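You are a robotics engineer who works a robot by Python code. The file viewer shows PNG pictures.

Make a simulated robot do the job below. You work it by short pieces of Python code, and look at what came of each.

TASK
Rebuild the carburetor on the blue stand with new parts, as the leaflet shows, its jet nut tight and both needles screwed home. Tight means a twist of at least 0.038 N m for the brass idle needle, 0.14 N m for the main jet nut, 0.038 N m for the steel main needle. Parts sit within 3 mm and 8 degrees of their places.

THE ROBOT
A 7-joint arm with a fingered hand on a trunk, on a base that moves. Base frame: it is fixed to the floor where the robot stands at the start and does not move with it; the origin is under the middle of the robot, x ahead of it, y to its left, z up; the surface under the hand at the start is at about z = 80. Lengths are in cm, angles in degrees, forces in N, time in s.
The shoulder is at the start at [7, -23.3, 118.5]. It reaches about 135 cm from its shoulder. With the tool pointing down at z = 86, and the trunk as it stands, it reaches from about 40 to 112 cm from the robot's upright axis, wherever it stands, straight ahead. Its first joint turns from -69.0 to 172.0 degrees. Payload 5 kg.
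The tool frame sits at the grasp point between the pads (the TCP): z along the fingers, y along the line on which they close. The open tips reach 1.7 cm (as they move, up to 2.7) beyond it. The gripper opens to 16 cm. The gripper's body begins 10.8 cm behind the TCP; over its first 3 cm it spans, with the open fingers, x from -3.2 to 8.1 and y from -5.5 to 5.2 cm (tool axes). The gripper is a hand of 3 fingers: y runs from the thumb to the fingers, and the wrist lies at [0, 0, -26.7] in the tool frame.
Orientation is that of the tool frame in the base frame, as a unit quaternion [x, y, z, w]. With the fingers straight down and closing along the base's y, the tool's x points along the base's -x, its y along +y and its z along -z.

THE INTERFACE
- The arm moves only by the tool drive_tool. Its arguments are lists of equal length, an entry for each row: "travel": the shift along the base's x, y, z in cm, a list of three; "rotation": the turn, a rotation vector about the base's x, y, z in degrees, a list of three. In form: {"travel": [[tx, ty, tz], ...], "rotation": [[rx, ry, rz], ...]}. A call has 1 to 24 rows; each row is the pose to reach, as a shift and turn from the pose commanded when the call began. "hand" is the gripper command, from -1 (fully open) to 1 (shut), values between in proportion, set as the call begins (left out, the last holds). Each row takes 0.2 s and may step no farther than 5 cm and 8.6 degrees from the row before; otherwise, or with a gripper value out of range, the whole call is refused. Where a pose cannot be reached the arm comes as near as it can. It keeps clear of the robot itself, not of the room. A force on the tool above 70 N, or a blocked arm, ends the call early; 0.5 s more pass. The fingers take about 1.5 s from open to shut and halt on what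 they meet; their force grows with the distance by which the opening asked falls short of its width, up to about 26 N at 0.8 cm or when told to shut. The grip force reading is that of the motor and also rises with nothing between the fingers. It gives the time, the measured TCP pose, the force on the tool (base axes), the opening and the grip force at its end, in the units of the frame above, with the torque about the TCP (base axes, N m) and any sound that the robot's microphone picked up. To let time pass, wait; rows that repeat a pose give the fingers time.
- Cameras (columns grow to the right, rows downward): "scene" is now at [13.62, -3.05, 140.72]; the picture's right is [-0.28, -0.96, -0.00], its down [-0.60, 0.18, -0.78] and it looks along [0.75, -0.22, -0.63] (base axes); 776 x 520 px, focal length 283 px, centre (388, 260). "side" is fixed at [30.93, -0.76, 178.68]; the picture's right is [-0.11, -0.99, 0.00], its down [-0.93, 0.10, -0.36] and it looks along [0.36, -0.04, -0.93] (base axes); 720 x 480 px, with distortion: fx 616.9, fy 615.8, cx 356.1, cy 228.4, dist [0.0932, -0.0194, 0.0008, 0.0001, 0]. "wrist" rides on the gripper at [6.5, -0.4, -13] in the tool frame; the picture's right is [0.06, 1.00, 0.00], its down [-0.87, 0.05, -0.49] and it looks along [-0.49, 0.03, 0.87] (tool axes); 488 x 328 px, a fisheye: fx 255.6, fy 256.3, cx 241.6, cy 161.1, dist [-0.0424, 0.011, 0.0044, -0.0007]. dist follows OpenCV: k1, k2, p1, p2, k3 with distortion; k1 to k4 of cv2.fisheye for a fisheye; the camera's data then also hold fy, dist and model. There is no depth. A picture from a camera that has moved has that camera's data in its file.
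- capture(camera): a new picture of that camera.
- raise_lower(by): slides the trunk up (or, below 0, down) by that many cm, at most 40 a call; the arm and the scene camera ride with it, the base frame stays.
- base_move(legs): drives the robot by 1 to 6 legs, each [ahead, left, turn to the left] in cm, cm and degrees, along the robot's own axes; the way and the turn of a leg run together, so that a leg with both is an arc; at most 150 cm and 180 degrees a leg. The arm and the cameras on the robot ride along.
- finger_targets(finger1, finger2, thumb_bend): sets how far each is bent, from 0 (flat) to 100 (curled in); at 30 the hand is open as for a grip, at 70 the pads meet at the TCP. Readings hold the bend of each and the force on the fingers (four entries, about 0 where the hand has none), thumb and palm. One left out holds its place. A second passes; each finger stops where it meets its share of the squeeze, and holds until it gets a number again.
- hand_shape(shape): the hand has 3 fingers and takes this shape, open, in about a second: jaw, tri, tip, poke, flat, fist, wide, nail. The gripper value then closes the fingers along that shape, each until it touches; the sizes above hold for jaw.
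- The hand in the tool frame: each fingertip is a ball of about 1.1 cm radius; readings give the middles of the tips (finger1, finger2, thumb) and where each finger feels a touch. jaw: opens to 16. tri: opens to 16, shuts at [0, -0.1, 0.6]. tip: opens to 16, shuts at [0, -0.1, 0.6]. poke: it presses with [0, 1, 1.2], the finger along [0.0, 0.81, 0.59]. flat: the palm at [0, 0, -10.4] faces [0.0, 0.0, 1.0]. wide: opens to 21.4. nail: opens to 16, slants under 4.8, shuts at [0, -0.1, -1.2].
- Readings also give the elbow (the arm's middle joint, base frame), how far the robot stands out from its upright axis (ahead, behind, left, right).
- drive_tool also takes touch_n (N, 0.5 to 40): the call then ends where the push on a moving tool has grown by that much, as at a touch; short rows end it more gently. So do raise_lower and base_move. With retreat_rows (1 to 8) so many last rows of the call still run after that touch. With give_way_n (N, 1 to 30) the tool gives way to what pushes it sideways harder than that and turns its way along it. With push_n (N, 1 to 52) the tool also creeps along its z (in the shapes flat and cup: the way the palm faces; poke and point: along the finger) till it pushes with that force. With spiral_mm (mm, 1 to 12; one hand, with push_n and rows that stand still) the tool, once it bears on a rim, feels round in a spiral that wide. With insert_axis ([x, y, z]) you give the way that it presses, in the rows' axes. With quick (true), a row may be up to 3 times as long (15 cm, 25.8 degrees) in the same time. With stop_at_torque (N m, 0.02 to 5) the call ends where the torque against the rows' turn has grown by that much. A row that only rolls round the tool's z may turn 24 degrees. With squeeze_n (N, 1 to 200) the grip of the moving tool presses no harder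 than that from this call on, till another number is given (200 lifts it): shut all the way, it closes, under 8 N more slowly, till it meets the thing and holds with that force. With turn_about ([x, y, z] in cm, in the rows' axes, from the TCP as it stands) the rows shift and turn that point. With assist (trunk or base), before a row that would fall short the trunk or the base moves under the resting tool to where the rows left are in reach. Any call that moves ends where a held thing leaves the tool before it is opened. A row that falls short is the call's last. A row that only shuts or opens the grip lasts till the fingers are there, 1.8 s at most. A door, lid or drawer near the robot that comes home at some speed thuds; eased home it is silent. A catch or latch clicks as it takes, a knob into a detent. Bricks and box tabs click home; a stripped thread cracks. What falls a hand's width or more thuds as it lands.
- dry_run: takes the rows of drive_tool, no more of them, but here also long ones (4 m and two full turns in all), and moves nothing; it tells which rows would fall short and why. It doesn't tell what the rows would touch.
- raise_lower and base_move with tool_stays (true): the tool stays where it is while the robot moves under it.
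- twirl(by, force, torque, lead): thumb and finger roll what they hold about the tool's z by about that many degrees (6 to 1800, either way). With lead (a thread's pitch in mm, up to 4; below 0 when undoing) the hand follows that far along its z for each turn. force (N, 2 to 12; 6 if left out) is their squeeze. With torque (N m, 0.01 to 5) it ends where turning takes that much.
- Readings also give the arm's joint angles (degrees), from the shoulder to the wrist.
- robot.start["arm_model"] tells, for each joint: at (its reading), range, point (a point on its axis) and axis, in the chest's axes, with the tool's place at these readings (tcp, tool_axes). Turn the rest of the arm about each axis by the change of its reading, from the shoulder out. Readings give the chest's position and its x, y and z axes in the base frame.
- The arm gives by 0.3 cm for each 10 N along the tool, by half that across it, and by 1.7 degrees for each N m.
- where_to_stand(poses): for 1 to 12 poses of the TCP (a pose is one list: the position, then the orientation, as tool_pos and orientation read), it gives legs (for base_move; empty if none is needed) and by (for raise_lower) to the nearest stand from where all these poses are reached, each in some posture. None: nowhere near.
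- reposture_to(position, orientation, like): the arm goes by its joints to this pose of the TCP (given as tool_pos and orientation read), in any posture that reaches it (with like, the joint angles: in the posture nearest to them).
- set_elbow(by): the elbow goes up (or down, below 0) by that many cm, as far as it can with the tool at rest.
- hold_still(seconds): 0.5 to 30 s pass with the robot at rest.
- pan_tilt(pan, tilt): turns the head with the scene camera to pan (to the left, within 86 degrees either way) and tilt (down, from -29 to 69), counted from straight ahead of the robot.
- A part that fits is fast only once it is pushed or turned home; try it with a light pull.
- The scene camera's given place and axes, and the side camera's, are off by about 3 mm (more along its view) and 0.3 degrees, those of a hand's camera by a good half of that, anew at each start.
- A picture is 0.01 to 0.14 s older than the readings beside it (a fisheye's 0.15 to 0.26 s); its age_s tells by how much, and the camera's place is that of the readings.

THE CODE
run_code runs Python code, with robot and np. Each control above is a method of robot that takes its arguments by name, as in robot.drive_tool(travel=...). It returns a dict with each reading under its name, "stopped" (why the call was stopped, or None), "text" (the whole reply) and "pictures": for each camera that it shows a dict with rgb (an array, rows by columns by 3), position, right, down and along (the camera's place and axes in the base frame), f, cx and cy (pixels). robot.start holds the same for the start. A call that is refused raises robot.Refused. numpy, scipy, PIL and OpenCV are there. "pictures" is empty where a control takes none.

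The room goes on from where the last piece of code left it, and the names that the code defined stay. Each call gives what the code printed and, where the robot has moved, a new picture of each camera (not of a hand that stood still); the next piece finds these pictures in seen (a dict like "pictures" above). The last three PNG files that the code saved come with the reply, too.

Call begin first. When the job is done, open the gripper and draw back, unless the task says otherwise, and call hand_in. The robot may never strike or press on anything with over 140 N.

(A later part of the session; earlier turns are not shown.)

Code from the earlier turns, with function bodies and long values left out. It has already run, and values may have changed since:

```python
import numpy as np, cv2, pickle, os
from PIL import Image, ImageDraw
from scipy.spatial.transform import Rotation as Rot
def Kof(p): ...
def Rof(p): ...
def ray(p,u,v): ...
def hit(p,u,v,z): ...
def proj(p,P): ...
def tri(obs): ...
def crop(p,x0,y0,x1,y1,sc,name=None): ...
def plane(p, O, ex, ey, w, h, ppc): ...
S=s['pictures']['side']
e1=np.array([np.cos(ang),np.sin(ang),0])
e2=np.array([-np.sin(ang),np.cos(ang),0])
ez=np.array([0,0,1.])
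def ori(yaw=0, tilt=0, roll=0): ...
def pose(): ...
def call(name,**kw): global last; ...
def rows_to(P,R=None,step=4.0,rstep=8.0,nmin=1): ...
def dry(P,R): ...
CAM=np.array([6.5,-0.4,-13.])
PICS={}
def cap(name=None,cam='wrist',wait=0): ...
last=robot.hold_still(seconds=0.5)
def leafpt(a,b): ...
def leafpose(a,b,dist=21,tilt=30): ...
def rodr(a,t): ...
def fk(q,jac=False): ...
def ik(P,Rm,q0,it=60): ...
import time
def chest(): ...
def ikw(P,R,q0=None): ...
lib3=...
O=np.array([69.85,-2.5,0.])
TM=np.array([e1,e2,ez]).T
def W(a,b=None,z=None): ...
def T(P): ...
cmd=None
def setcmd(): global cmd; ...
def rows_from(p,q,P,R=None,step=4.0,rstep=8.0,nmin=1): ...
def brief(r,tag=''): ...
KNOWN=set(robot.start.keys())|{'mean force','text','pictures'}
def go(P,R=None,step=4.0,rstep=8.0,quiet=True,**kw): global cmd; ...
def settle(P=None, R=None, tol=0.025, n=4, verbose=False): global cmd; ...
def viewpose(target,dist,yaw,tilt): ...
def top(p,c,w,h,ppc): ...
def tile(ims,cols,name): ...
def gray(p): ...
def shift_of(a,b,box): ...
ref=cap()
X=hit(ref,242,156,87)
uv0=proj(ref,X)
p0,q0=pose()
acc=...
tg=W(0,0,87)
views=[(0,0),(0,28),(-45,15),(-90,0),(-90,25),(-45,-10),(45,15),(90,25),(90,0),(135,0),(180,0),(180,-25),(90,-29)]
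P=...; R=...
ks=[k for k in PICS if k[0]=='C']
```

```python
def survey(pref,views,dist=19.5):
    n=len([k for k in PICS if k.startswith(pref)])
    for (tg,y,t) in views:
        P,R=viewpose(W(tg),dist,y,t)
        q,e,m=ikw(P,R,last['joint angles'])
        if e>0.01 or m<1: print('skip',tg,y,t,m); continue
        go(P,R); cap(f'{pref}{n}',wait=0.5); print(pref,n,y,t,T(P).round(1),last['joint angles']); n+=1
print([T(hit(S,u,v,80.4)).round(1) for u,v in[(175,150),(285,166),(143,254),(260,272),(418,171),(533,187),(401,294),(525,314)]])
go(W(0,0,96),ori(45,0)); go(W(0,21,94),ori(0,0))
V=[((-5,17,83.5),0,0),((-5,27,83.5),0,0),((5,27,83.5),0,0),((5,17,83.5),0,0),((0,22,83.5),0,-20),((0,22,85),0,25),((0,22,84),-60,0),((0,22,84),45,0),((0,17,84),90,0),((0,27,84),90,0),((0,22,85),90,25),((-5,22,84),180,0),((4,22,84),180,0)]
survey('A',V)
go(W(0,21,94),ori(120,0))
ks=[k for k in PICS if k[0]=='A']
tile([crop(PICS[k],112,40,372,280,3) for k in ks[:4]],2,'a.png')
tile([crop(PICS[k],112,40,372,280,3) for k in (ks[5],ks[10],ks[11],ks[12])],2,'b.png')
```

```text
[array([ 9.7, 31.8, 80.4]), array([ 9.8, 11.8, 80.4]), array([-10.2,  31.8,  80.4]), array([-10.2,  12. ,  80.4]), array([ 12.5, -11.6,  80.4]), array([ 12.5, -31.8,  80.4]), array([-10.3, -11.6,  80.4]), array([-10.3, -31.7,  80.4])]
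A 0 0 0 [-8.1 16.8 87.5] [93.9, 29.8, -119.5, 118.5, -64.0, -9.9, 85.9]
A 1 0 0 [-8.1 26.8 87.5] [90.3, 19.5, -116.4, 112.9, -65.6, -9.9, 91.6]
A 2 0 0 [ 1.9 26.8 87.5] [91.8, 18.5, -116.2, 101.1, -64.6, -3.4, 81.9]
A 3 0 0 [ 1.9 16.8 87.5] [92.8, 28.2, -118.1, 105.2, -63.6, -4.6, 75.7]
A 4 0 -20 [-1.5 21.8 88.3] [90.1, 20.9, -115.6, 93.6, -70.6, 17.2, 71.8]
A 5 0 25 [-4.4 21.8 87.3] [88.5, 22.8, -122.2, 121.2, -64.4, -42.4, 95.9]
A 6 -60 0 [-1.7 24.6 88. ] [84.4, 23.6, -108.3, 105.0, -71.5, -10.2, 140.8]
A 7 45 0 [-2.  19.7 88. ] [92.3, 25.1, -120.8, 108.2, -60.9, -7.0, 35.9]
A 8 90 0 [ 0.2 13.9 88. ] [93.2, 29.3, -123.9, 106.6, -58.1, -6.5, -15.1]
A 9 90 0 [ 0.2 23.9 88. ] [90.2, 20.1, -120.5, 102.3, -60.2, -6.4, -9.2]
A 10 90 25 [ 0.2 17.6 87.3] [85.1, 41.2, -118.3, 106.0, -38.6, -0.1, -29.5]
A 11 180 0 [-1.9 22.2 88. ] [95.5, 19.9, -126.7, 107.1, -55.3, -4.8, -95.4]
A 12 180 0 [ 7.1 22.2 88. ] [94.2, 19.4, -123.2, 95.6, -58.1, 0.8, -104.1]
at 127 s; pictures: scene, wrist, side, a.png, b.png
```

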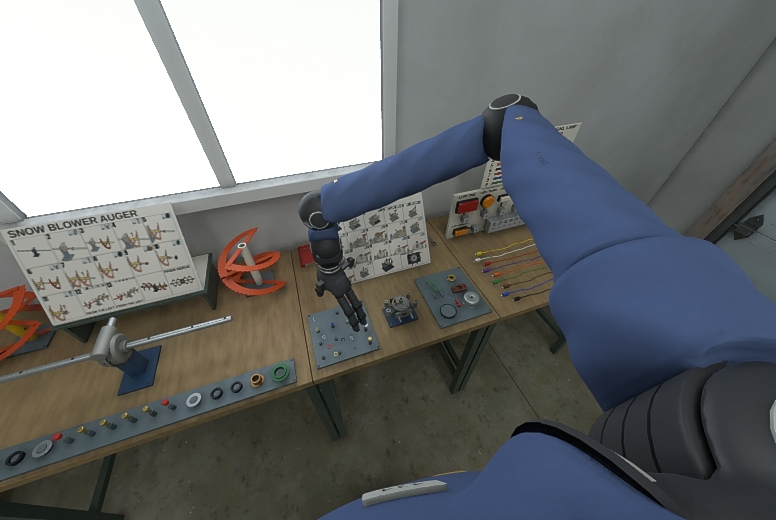

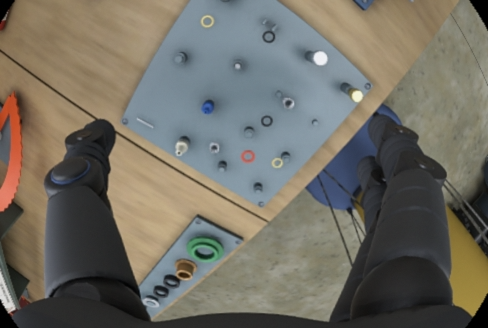

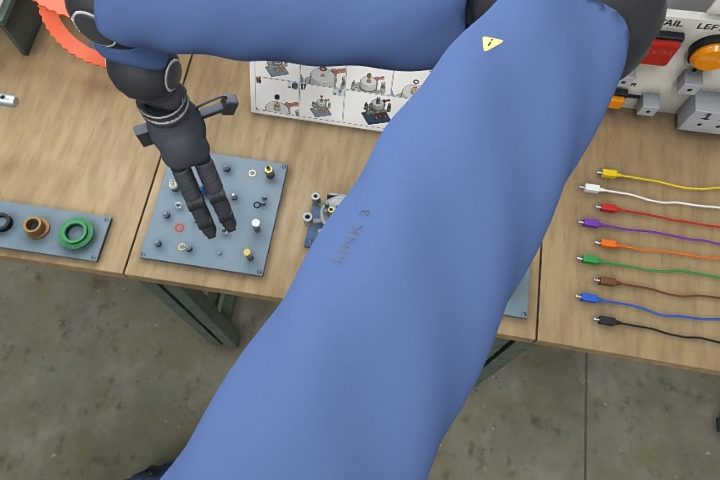

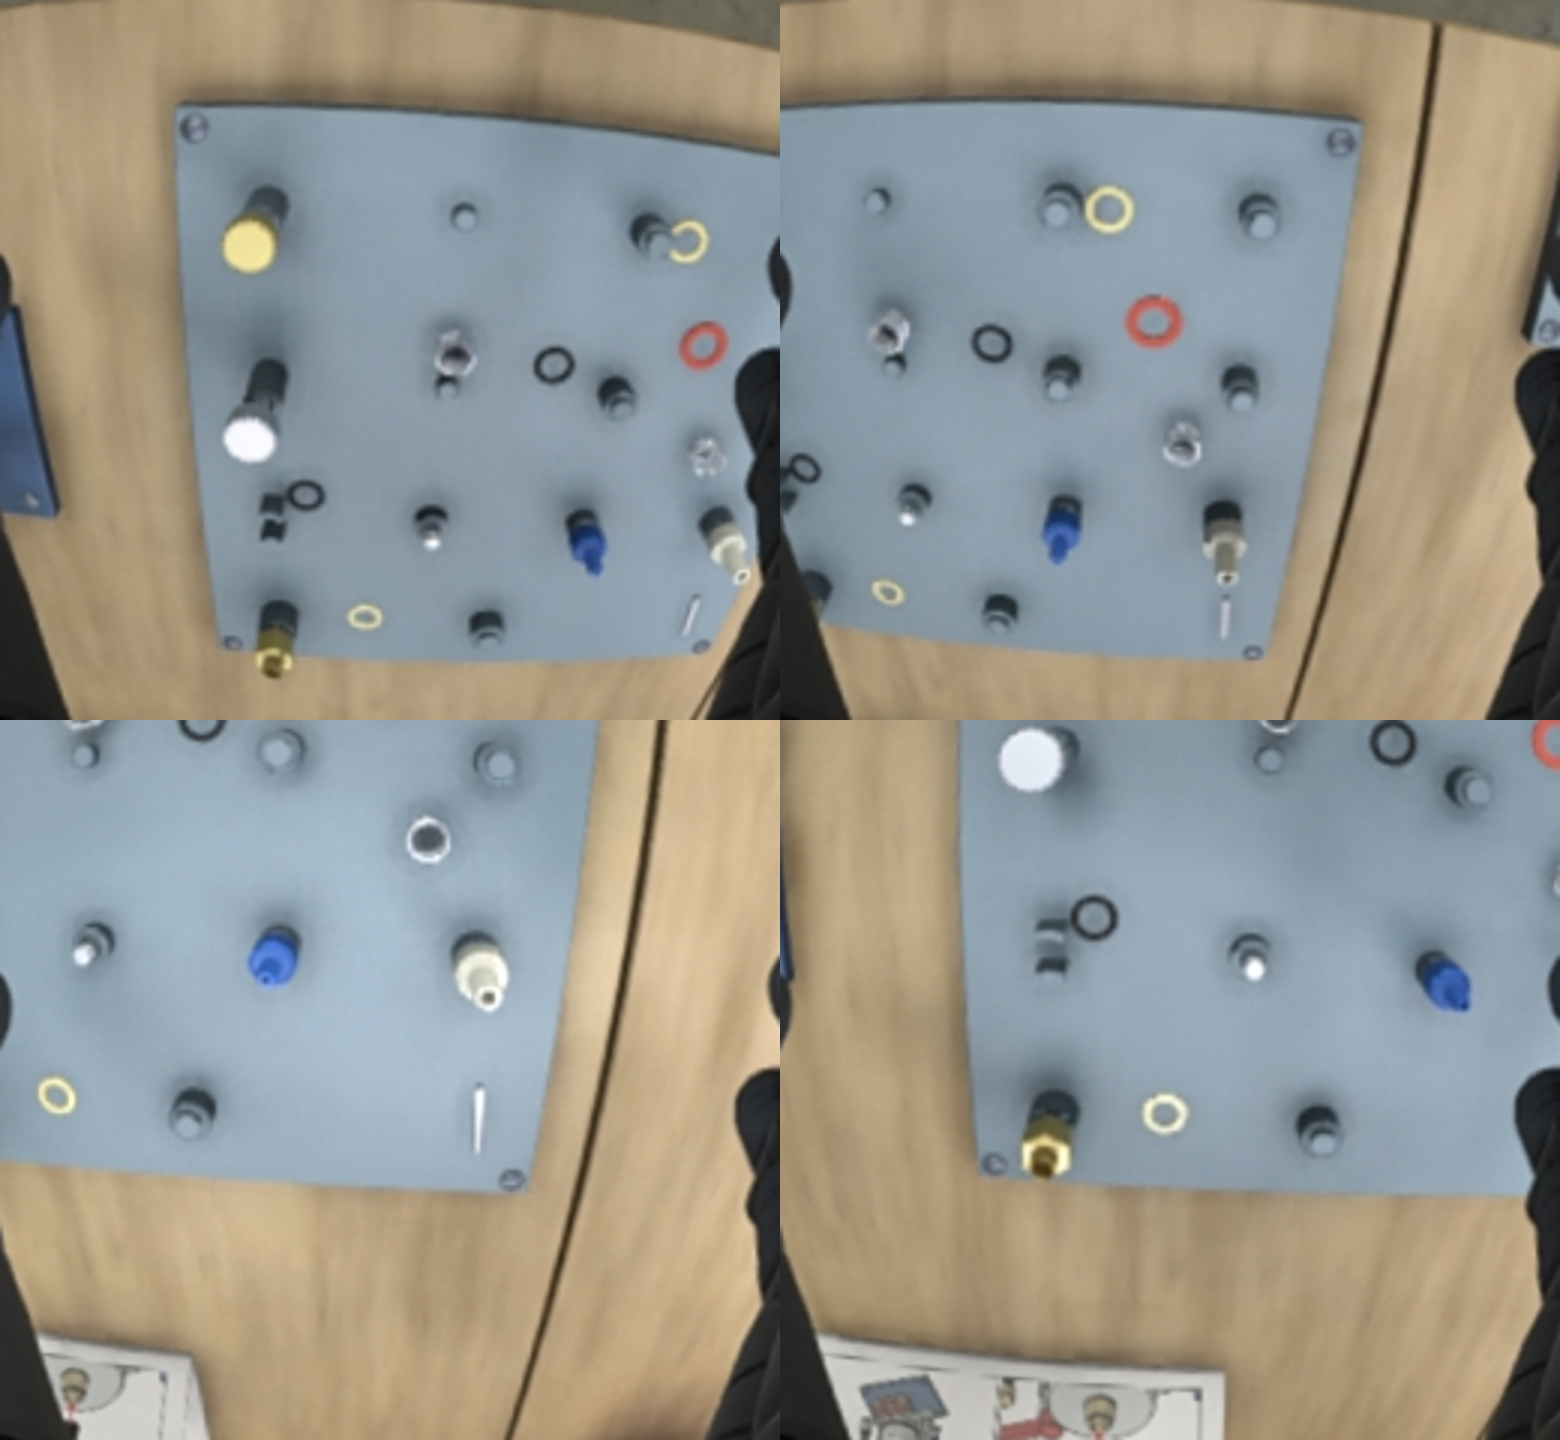

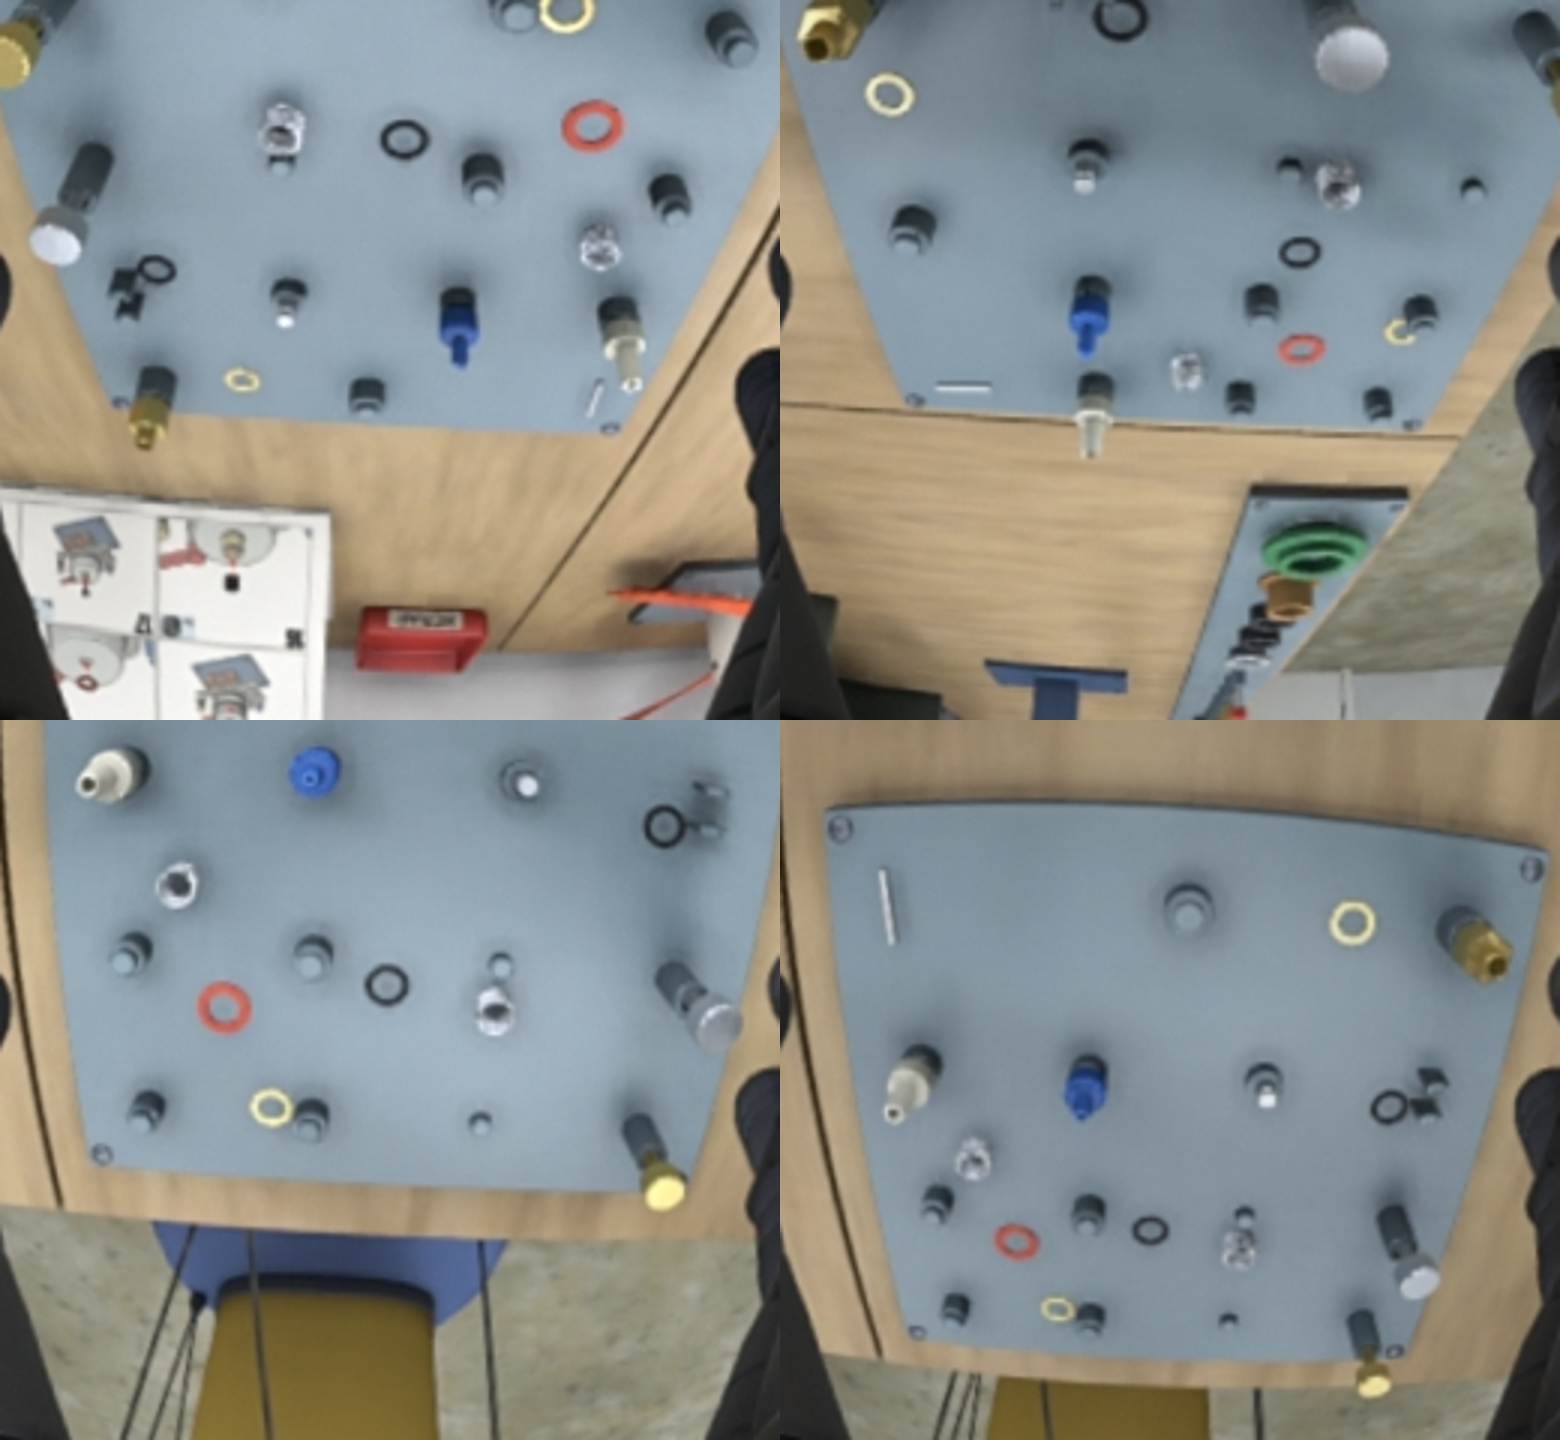

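```python
go(W(0,-20,97),ori(90,0))
V=[((0,-17,84),90,0),((0,-26,84),90,0),((3,-20,85),90,25),((-4,-22,84),180,0),((6,-22,84),180,0),((0,-22,84),45,0),((-5,-17,84),0,0),((-5,-26,84),0,0),((5,-26,84),0,0),((5,-17,84),0,0),((2,-21,84),0,-25),((2,-21,85),0,28),((3,-20,84),-60,0)]
survey('B',V)
go(W(0,-21,96),ori(0,0))
ks=[k for k in PICS if k[0]=='B']
tile([crop(PICS[k],112,40,372,280,3) for k in (ks[2],ks[4],ks[10],ks[11])],2,'a.png')
pickle.dump(PICS,open('pics.pkl','wb'))
```

```text
B 0 90 0 [  0.2 -20.1  88. ] [91.5, 60.0, -119.6, 101.5, -62.0, -4.9, -49.3]
B 1 90 0 [  0.2 -29.1  88. ] [91.5, 64.6, -120.1, 95.6, -61.3, -2.3, -59.2]
B 2 90 25 [  3.2 -24.4  87.3] [83.7, 65.0, -114.0, 85.0, -51.0, 22.7, -67.4]
B 3 180 0 [ -0.9 -21.8  88. ] [96.1, 61.1, -125.8, 102.8, -59.4, -4.0, -139.8]
B 4 180 0 [  9.1 -21.8  88. ] [93.8, 53.7, -121.7, 89.3, -61.1, 2.1, -144.0]
B 5 45 0 [ -2.  -24.3  88. ] [83.9, 66.2, -107.4, 101.9, -68.1, -7.5, -10.1]
B 6 0 0 [ -8.1 -17.2  88. ] [80.8, 66.5, -104.7, 113.2, -70.2, -12.7, 45.3]
B 7 0 0 [ -8.1 -26.2  88. ] [80.4, 72.4, -104.1, 108.0, -68.8, -10.2, 34.4]
B 8 0 0 [  1.9 -26.2  88. ] [81.9, 64.1, -103.6, 95.1, -69.6, -5.8, 30.7]
B 9 0 0 [  1.9 -17.2  88. ] [81.3, 59.1, -102.9, 99.9, -70.8, -8.2, 40.2]
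B 10 0 -25 [  0.9 -21.2  88.9] [89.8, 46.3, -119.8, 78.8, -82.2, 18.4, 29.7]
B 11 0 28 [ -2.6 -21.2  87.1] [83.3, 75.7, -119.0, 117.4, -32.3, -32.2, 26.4]
B 12 -60 0 [  1.3 -17.4  88. ] [85.5, 58.8, -110.1, 100.7, -67.0, -6.8, 101.3]
at 161 s; pictures: scene, wrist, side, a.png
```

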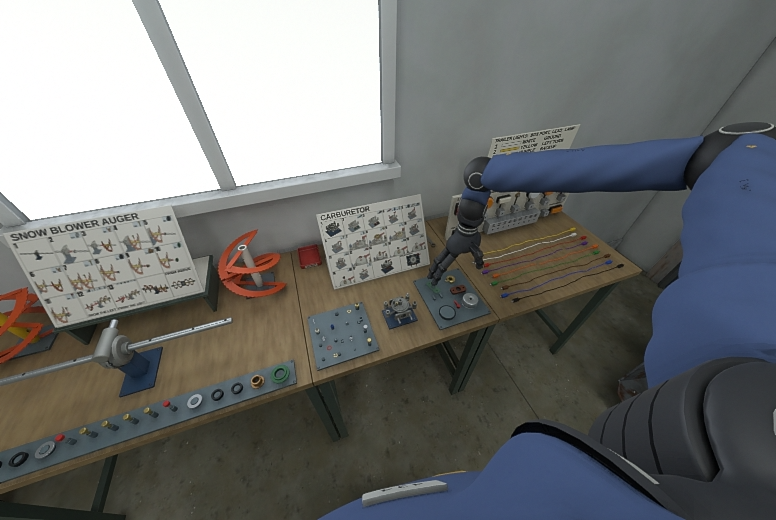

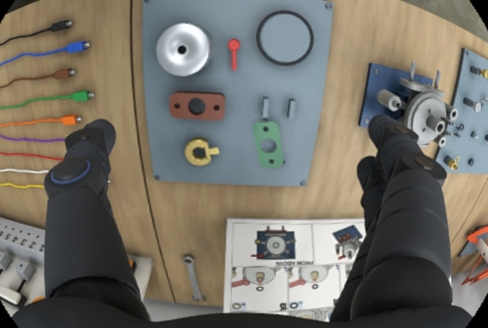

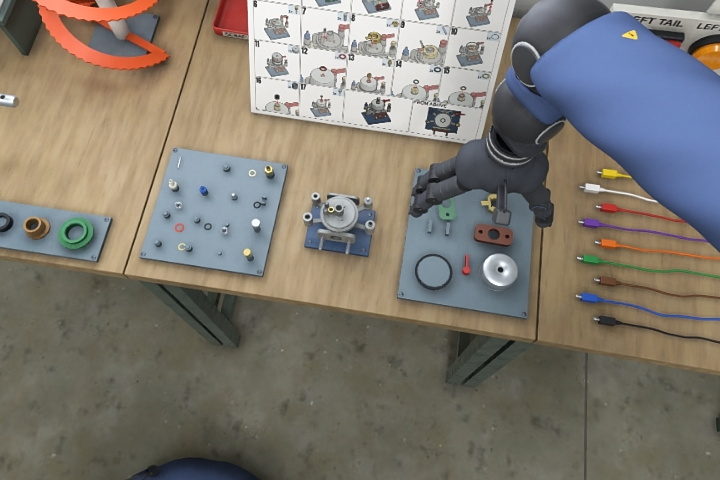

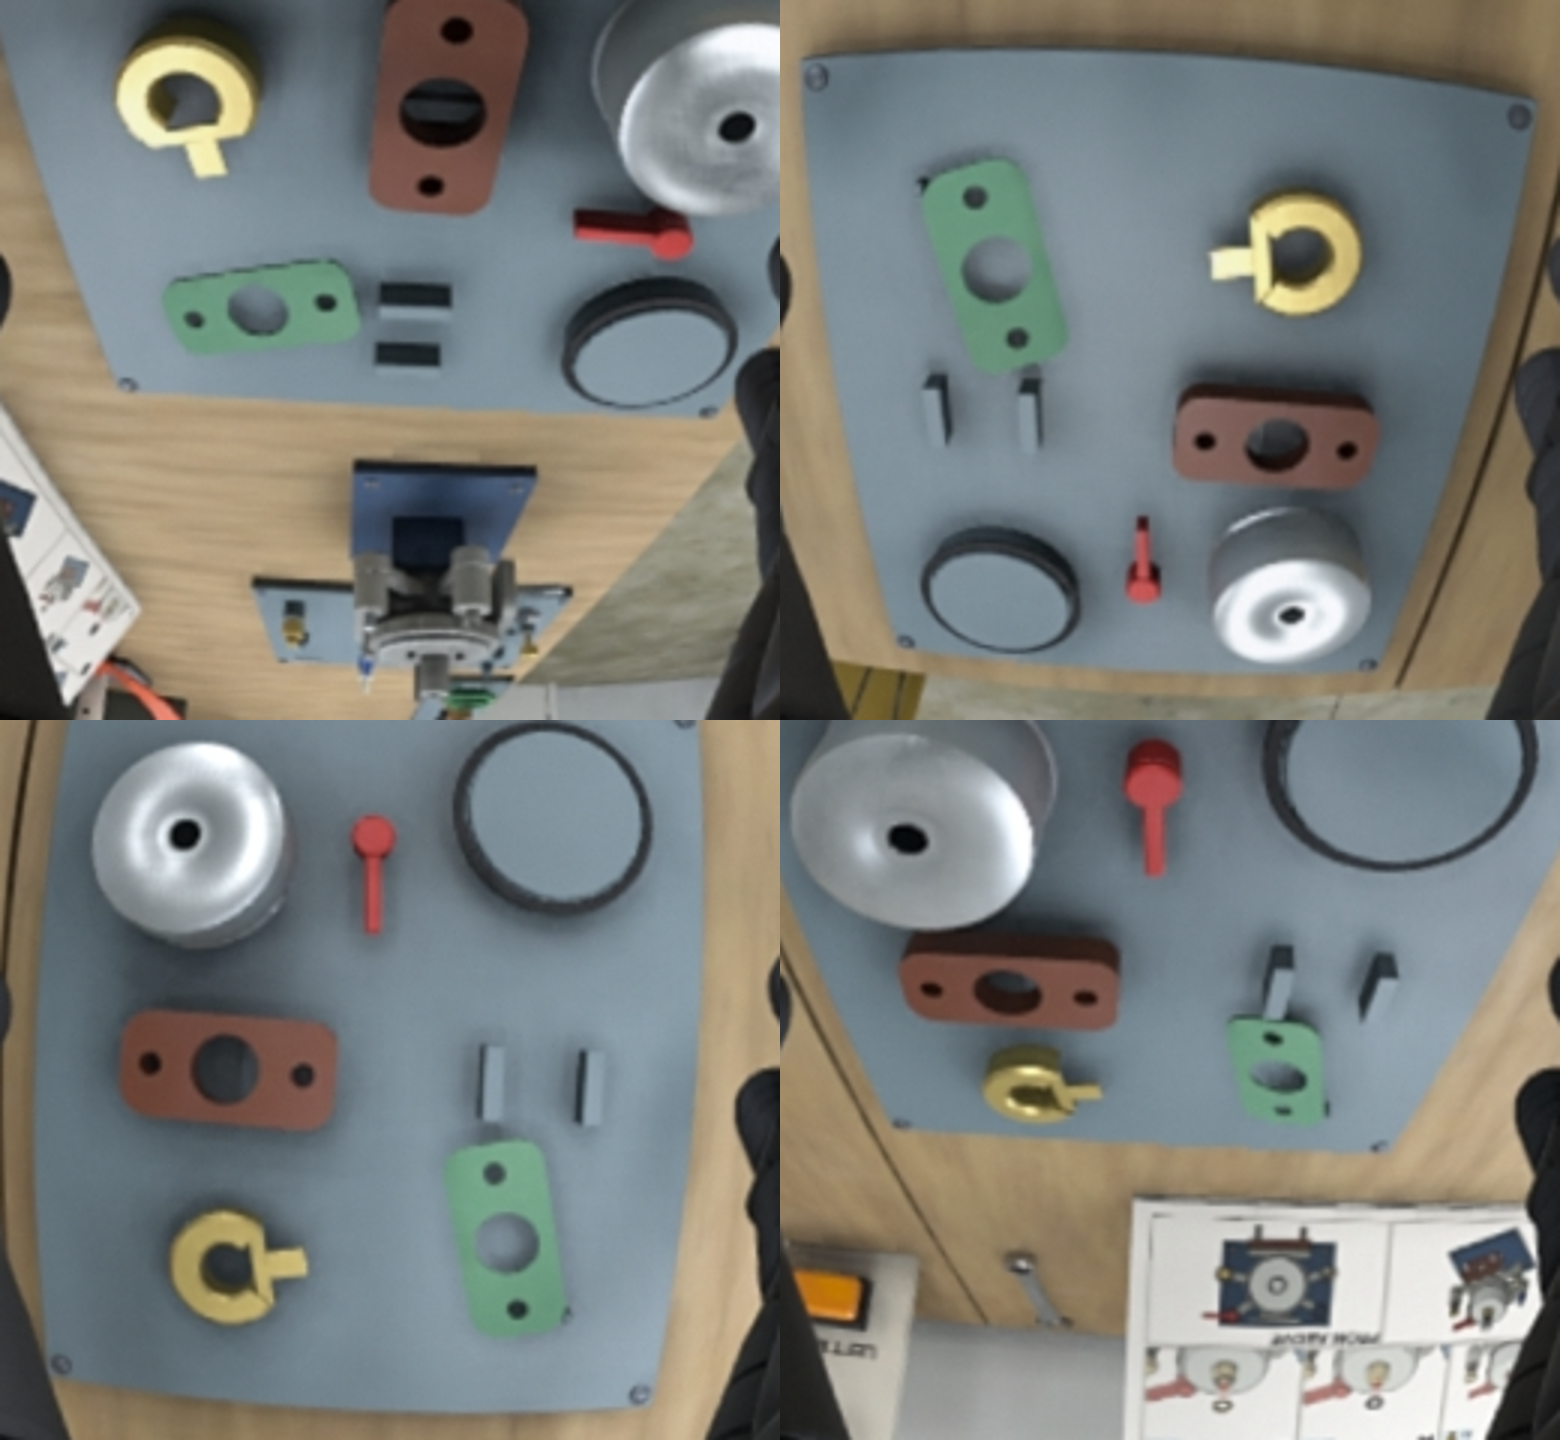

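```python
lib4 = r'''
import scipy.sparse as sp, scipy.sparse.linalg as spl
RT=Rot.from_matrix(TM)
def toT(p):
    q=dict(p); q['position']=T(p['position'])
    M=TM.T@Rof(p); u,s_,vt=np.linalg.svd(M); M=u@vt
    q['right'],q['down'],q['along']=M.T
    q['raw']=(q['position'].copy(),M.copy())
    if 'tool' in p: q['tool']=(T(p['tool'][0]),RT.inv()*Rot.from_quat(p['tool'][1]))
    g=cv2.cvtColor(p['rgb'],cv2.COLOR_RGB2GRAY).astype(np.float32); q['g']=g
    return q
def setpose(p,pos,M):
    p['position']=np.array(pos); p['right'],p['down'],p['along']=np.array(M).T
def comp(pos,M,d): return pos+M@d[:3], M@Rot.from_rotvec(d[3:]).as_matrix()
TOOLC=np.array([0.42,0.4,14.5]) # about where the TCP is, camera frame
def compc(pos,M,d):
    # turn about the TCP
    Rm=Rot.from_rotvec(d[3:]).as_matrix(); return pos+M@(d[:3]+TOOLC-Rm@TOOLC), M@Rm
def repose(p,HE,d):
    a,M=comp(*p['raw'],HE); a,M=compc(a,M,d); setpose(p,a,M)
def patch(p,X,a,b,n,ppc,key='g'):
    t=(np.arange(2*n+1)-n)/ppc
    P=X+t[None,:,None]*a+t[:,None,None]*b
    uv=proj(p,P).astype(np.float32)
    H,Wd=p['g'].shape
    ok=uv[...,0].min()>1 and uv[...,0].max()<Wd-2 and uv[...,1].min()>1 and uv[...,1].max()<H-2
    if ok and p.get('mask') is not None:
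        ok=not p['mask'][uv[::3,::3,1].astype(int),uv[::3,::3,0].astype(int)].any()
    return cv2.remap(p[key],uv[...,0],uv[...,1],cv2.INTER_CUBIC),ok
def match(p,F,sr=0.5,minncc=0.75,tpl=None):
    v=p['position']-F['X']; dist=np.linalg.norm(v); c=v@F['n']/dist
    if c<0.35 or dist>48 or (-v@p['along'])/dist<0.45: return None
    ppc=F['ppc']; n=F['n_']; m=int(np.ceil(sr*ppc))
    _,ok=patch(p,F['X'],F['a'],F['b'],n,ppc)
    if not ok: return None
    im,_=patch(p,F['X'],F['a'],F['b'],n+m,ppc)
    t=F['tpl'] if tpl is None else tpl
    im=cv2.GaussianBlur(im,(0,0),0.7)
    r=cv2.matchTemplate(im,t,cv2.TM_CCOEFF_NORMED)
    j,i=np.unravel_index(r.argmax(),r.shape)
    if r[j,i]<minncc or min(i,j)==0 or max(i,j)==2*m: return None
    g=np.array([r[j,i+1]-r[j,i-1],r[j+1,i]-r[j-1,i]])/2
    Hs=-np.array([[r[j,i+1]+r[j,i-1]-2*r[j,i],(r[j+1,i+1]+r[j-1,i-1]-r[j+1,i-1]-r[j-1,i+1])/4],[0,r[j+1,i]+r[j-1,i]-2*r[j,i]]]);Hs[1,0]=Hs[0,1]
    w,V=np.linalg.eigh(Hs)
    if w[0]<=1e-4: return None
    d=np.linalg.solve(Hs,g)
    if np.abs(d).max()>1.5: return None
    off=(np.array([i-m,j-m])+d)/ppc
    Xm=F['X']+off[0]*F['a']+off[1]*F['b']
    uv=proj(p,np.array([Xm,Xm+F['a']/ppc,Xm+F['b']/ppc]))
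    J=(uv[1:]-uv[0]).T
    cov=V@np.diag(((1-r[j,i])+0.01)/w*0.04)@V.T
    cov=J@cov@J.T+np.eye(2)*0.12**2
    return uv[0],np.linalg.cholesky(np.linalg.inv(cov)).T,float(r[j,i])
def mkfeat(p,X,kind,size,n=(0,0,1),ppc=12,name=''):
    n=np.array(n,float); a=np.array([0,-1.,0]); b=np.cross(a,n); b/=np.linalg.norm(b)
    k=int(size*ppc/2); t,ok=patch(p,np.array(X,float),a,b,k+3,ppc)
    if not ok: return None
    return dict(X=np.array(X,float),n=n,a=a,b=b,n_=k,ppc=ppc,tpl=cv2.GaussianBlur(t,(0,0),0.7)[3:-3,3:-3].copy(),kind=kind,name=name)
'''
open('lib4.py','w').write(lib4); exec(lib4)
KF={k:toT(p) for k,p in PICS.items()}
stack=np.array([KF[k]['g'] for k in KF]); mx=np.percentile(stack,85,axis=0)
mask=cv2.dilate((mx<95).astype(np.uint8),np.ones((7,7),np.uint8))
for p in KF.values(): p['mask']=mask
MASK_OPEN=mask
def topT(p,c,w,h,ppc): return plane(p,c,[0,-1,0],[-1,0,0],w,h,ppc)
tile([np.dstack([mask*255]*3),topT(KF['A4'],(0,22,80.4),24,24,25),topT(KF['B10'],(1,-21.5,80.4),24,26,25),topT(KF['C13'],(0,0,80.4),24,24,25)],2,'a.png')
# nominal mount
ms=[(p['tool'][1].inv().apply(p['raw'][0]-p['tool'][0]),(p['tool'][1].inv()*Rot.from_matrix(p['raw'][1])).as_rotvec()) for p in KF.values()]
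print(np.mean([m[0] for m in ms],0),np.std([m[0] for m in ms],0),np.mean([m[1] for m in ms],0),np.std([m[1] for m in ms],0))
MT=np.mean([m[0] for m in ms],0); MR=Rot.from_rotvec([m[1] for m in ms]).mean()
```

```text
[  6.527  -0.419 -13.032] [0.085 0.079 0.076] [-0.412 -0.387  1.473] [0.002 0.002 0.001]
at 161 s; pictures: a.png
```

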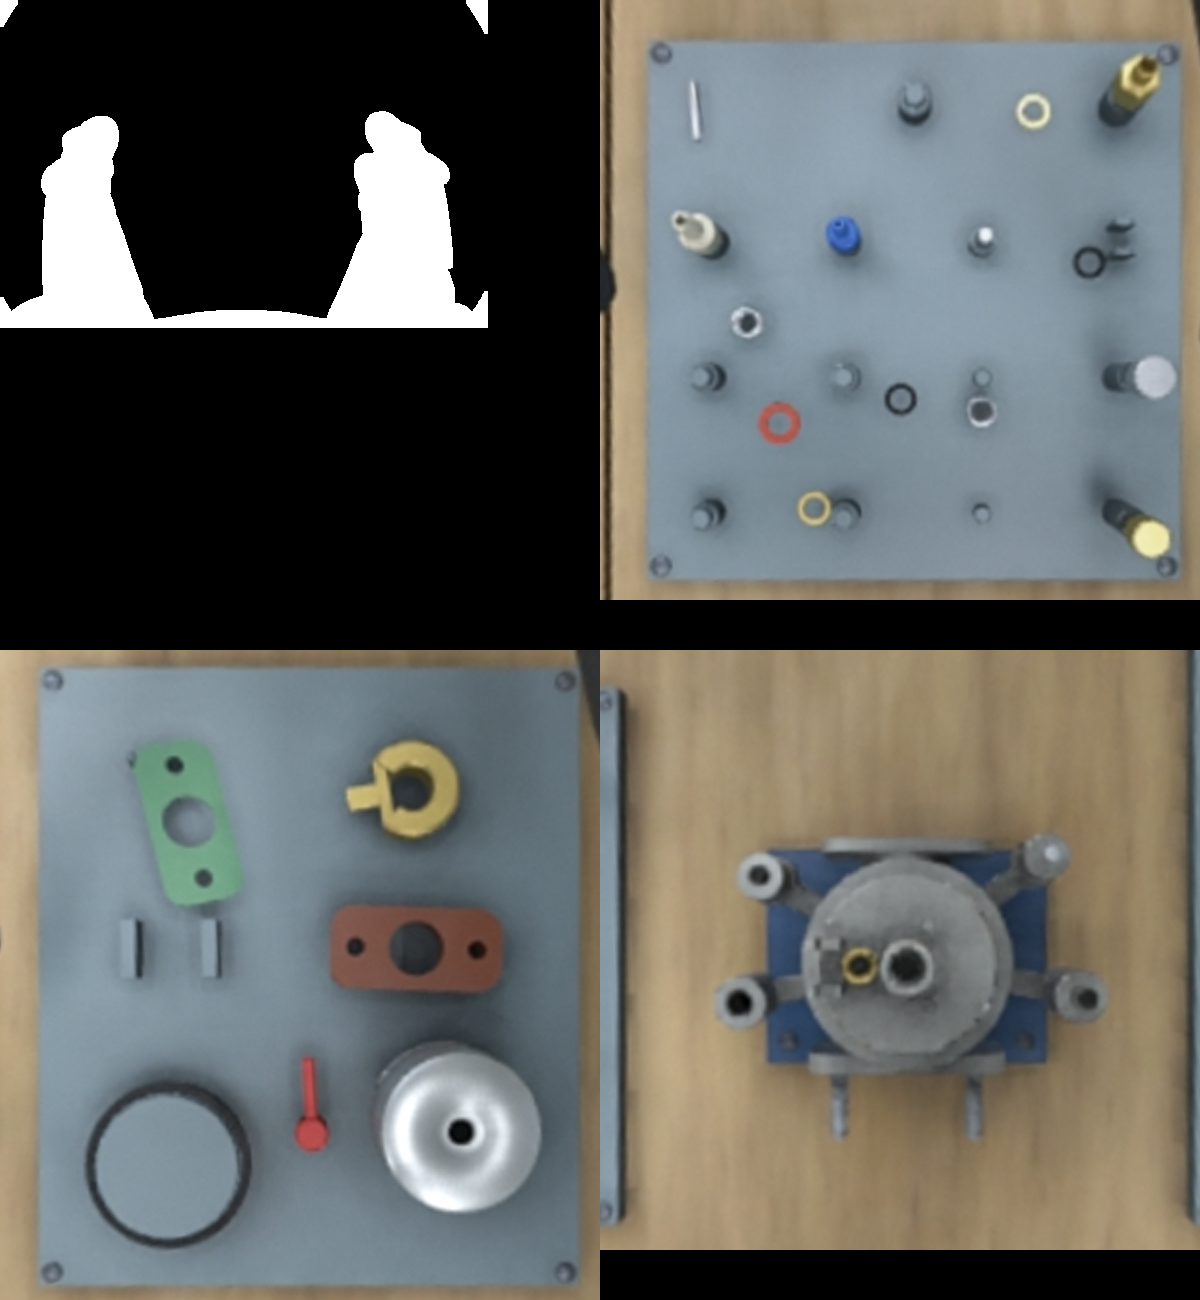

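```python
lib5 = r'''
def BA(KF,FE,OBS,HE,DP,iters=4,sig=(0.06,0.0025),verbose=True,fixHE=False):
    ks=list(KF); ki={k:i for i,k in enumerate(ks)}; nk=len(ks); nf=len(FE)
    N=6+6*nk+3*nf+1
    zt=np.median([F['X'][2] for F in FE if F['kind']=='wood'] or [80.])
    for it in range(iters):
        rows=[];cols=[];vals=[];res=[];r0=0;allr=[]
        def add(Jb,c0,rr0):
            a,b=np.meshgrid(np.arange(Jb.shape[0]),np.arange(Jb.shape[1]),indexing='ij')
            rows.append((a+rr0).ravel());cols.append((b+c0).ravel());vals.append(Jb.ravel())
        for k in ks:
            p=KF[k]; ob=OBS.get(k,[])
            if ob:
                idx=np.array([o[0] for o in ob]);uv=np.array([o[1] for o in ob]);L=np.array([o[2] for o in ob])
                X=np.array([FE[i]['X'] for i in idx])
                def f(he,d,X):
                    repose(p,he,d); return np.einsum('nij,nj->ni',L,proj(p,X)-uv)
                J=[];h=1e-4
                r=f(HE,DP[k],X)
                for j in range(6): J.append((f(HE+h*np.eye(6)[j],DP[k],X)-r)/h)
                for j in range(6): J.append((f(HE,DP[k]+h*np.eye(6)[j],X)-r)/h)
                for j in range(3): J.append((f(HE,DP[k],X+h*np.eye(3)[j])-r)/h)
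                J=np.stack(J,-1); nr=np.linalg.norm(r,axis=1); allr.append(nr)
                w=1/np.sqrt(1+(nr/2)**2); J*=w[:,None,None]; r=r*w[:,None]
                add(J[:,:,:6].reshape(-1,6),0,r0); add(J[:,:,6:12].reshape(-1,6),6+6*ki[k],r0)
                rr=np.repeat(np.arange(2*len(ob)),3)+r0; cc=(6+6*nk+3*np.repeat(idx,2)[:,None]+np.arange(3)).ravel()
                rows.append(rr);cols.append(cc);vals.append(J[:,:,12:].ravel())
                res.append(r.ravel()); r0+=2*len(ob)
            w=1/np.repeat(sig,3); add(np.diag(w),6+6*ki[k],r0); res.append(w*DP[k]); r0+=6
        w=1/np.repeat([0.25,0.005],3); add(np.diag(w),0,r0); res.append(w*HE); r0+=6
        for i,F in enumerate(FE):
            c=6+6*nk+3*i
            add(np.eye(3)*0.5,c,r0); res.append(np.zeros(3)); r0+=3
            if F['kind']=='wood':
                add(np.array([[100.]]),c+2,r0); add(np.array([[-100.]]),N-1,r0); res.append([100*(F['X'][2]-zt)]); r0+=1
        add(np.array([[0.1]]),N-1,r0); res.append([0]); r0+=1
        A=sp.csr_matrix((np.concatenate(vals),(np.concatenate(rows),np.concatenate(cols))),shape=(r0,N)); b=np.concatenate(res)
        dx=-spl.spsolve((A.T@A).tocsc(),A.T@b)
        HE=HE+dx[:6]; zt+=dx[-1]
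        for k in ks: DP[k]=DP[k]+dx[6+6*ki[k]:12+6*ki[k]]; repose(KF[k],HE,DP[k])
        for i,F in enumerate(FE): F['X']=F['X']+dx[6+6*nk+3*i:9+6*nk+3*i]
    allr=np.concatenate(allr)
    if verbose: print('obs',len(allr),'med',np.median(allr).round(2),'>4:',(allr>4).sum(),'HE',HE[:3],np.degrees(HE[3:]),'zt',round(zt,3),'dp std',np.std(list(DP.values()),0)*[1,1,1,57.3,57.3,57.3])
    return HE
def allobs(KF,FE,sr,minncc=0.75):
    OBS={}
    for k,p in KF.items():
        OBS[k]=[]
        for i,F in enumerate(FE):
            m=match(p,F,sr,minncc)
            if m: OBS[k].append((i,m[0],m[1],m[2]))
    return OBS
def onray(p,P,z):
    o=p['position']; d=np.array(P)-o; return o+d*(z-o[2])/d[2]
'''
open('lib5.py','w').write(lib5); exec(lib5)
FE=[]
def seed(k,c,px0,lst):
    for name,u,v,z,size in lst:
        X=onray(KF[k],[c[0]-(v-px0[1])/25,c[1]-(u-px0[0])/25,80.4],z)
        F=mkfeat(KF[k],X,'pt',size,name=name,ppc=14)
        if F: FE.append(F)
        else: print('no',name)
seed('A4',(0,22),(900,300),[('Ls0',660,53,80.5,1.6),('Ls2',660,566,80.5,1.6),('Ls3',1166,566,80.5,1.6),('wA',1033,111,80.6,1.7),('oA',1089,262,80.6,1.5),('oB',900,399,80.6,1.7),('red',779,423,80.6,2),('wB',814,508,80.6,1.5),('pin',695,110,80.7,2.8),('head_s',1153,377,84.5,1.9),('head_b',1150,538,84,1.7)])
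seed('B10',(1,-21.5),(300,975),[('Rs0',52,680,80.5,1.6),('Rs1',565,680,80.5,1.6),('Rs2',52,1272,80.5,1.6),('Rs3',565,1272,80.5,1.6),('g0',174,764,80.9,1.4),('g1',203,878,80.9,1.4),('gc',188,821,80.9,2.5),('s0',355,946,82.3,1.4),('s1',477,949,82.3,1.4),('bowl',461,1131,84,1.5),('ring',167,1163,81.8,7)])
seed('C13',(0,0),(900,950),[('col',906,967,88.5,1.4),('seat',859,966,87.5,1.0),('bFL',760,875,86,1.5),('bNL',738,1003,86,1.5),('st0',787,1041,80.6,1.2),('st1',1024,1041,80.6,1.2)])
# leaflet
lnT=np.array([-0.866,0,0.5]); luT=np.array([0.5,0,0.866])
for k,a in(('L3',33.3),('L4',21),('L5',8.7)):
    c=T(leafpt(a,5)); im=plane(KF[k],c,[0,-1,0],-luT,13,10,12); g=cv2.cvtColor(im,cv2.COLOR_RGB2GRAY)
    for u,v in cv2.goodFeaturesToTrack(g,10,0.05,24,blockSize=9)[:,0]:
        F=mkfeat(KF[k],c+np.array([0,-1,0])*(u-78)/12-luT*(v-60)/12,'leaf',2.6,lnT,9)
        if F: FE.append(F)
# wood
def free_wood(x,y,m=1.6):
    if x<-13.5+m or x>19-m: return False
    for x0,x1,y0,y1 in[(-11,10.5,11,32.6),(-11.5,13.3,-32.5,-10.8),(-5.5,5,-6,6)]:
        if x0-m<x<x1+m and y0-m<y<y1+m: return False
    return True
def occl(p,X):
    for t in np.linspace(0,1,12):
        Q=onray(p,X,80.6+8*t)
        if Q[2]>83 and abs(Q[0])<6.5 and abs(Q[1])<8: return True
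        if abs(Q[0])<4 and abs(Q[1])<4: return True
    return False
nw=0
for x in np.arange(-11.7,18,2.6):
    for y in np.arange(-35.1,36,2.6):
        if not free_wood(x,y): continue
        X=np.array([x,y,80.]); best=None
        for k,p in KF.items():
            v=p['position']-X; d=np.linalg.norm(v); sc=v[2]/d/d
            if (best is None or sc>best[0]) and not occl(p,X):
                F=mkfeat(p,X,'wood',3.0,ppc=8)
                if F: best=(sc,F)
        if best: FE.append(best[1]); nw+=1
print(len(FE),nw)
HE=np.zeros(6); DP={k:np.zeros(6) for k in KF}
t0=time.time()
for sr in(0.8,0.5,0.3):
    OBS=allobs(KF,FE,sr); HE=BA(KF,FE,OBS,HE,DP,4); print(time.time()-t0)
cnt=np.bincount([o[0] for ob in OBS.values() for o in ob],minlength=len(FE))
for F,c in zip(FE,cnt):
    if F['kind']=='pt': print(F['name'],F['X'],c)
print('wood',cnt[[F['kind']=='wood' for F in FE]]); print({k:len(v) for k,v in OBS.items()})
```

```text
no Rs1
168 111
obs 1901 med 1.1 >4: 152 HE [0.115 0.127 0.243] [-0.108 -0.076  0.023] zt 79.996 dp std [0.065 0.065 0.057 0.076 0.075 0.062]
1.760801076889038
obs 1792 med 0.89 >4: 53 HE [0.112 0.126 0.247] [-0.102 -0.067  0.029] zt 79.982 dp std [0.065 0.067 0.059 0.065 0.067 0.053]
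3.387504816055298
obs 1706 med 0.83 >4: 34 HE [0.112 0.126 0.245] [-0.104 -0.065  0.026] zt 79.983 dp std [0.065 0.066 0.058 0.063 0.065 0.055]
4.924687147140503
Ls0 [ 9.667 31.395 80.865] 12
Ls2 [-10.216  31.425  80.872] 9
Ls3 [-10.409  11.545  80.371] 1
wA [ 7.366 16.965 80.987] 18
oA [ 1.541 14.801 80.977] 20
oB [-3.743 22.097 80.981] 17
red [-4.681 26.808 80.871] 19
wB [-7.933 25.416 81.001] 8
pin [ 7.37  29.912 81.153] 10
head_s [-2.929 13.741 84.288] 13
head_b [-8.168 13.857 84.331] 7
Rs0 [ 12.563 -11.867  80.879] 10
Rs2 [-10.272 -11.821  80.867] 5
Rs3 [-10.302 -31.605  80.916] 4
g0 [  9.113 -16.685  81.407] 20
g1 [  4.819 -17.759  81.399] 19
gc [  6.876 -17.306  81.56 ] 14
s0 [  2.191 -23.414  82.304] 18
s1 [  2.069 -27.835  82.308] 19
bowl [ -4.247 -26.961  83.356] 17
ring [ -5.747 -16.538  81.919] 7
col [-0.335 -0.025 89.514] 17
seat [-0.351  1.25  88.369] 8
bFL [ 2.296  4.329 86.767] 17
bNL [-1.532  4.991 86.746] 15
st0 [-3.628  4.588 80.745] 3
st1 [-3.732 -4.761 80.177] 1
wood [ 4 12 15 15 17 14 13 12 16  6  2  9  8 11  4 13  9 15 14  4  3 13  9  2  4  9  9  1  3 11 11  8  3 12 11  4  4  9 11  5  2 11 12  5  1 11  2 12  5
  2  5 17 14  5  6  2 14 14 11 12 12 20 15  4  5 13 16 13  8 15 12 16 15 15  2 17 18 13 15 11  3  7  7  4  3  4  4 10 15 13 13 13  8 14 13 15 10 12
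 13 12  4 10 12 13 10 15 13 11  9  7  4]
{'L0': 12, 'L1': 15, 'L2': 18, 'L3': 51, 'L4': 43, 'L5': 51, 'C0': 55, 'C1': 66, 'C2': 46, 'C3': 54, 'C4': 55, 'C6': 54, 'C7': 58, 'C8': 37, 'C9': 56, 'C10': 50, 'C11': 33, 'C12': 68, 'C13': 53, 'A0': 45, 'A1': 33, 'A2': 35, 'A3': 47, 'A4': 30, 'A5': 41, 'A6': 31, 'A7': 36, 'A8': 31, 'A9': 18, 'A10': 12, 'A11': 11, 'A12': 28, 'B0': 40, 'B1': 44, 'B2': 42, 'B3': 14, 'B4': 33, 'B5': 35, 'B6': 42, 'B7': 29, 'B8': 29, 'B9': 33, 'B10': 28, 'B11': 36, 'B12': 28}
at 161 s; pictures: none, as the robot has not moved
```

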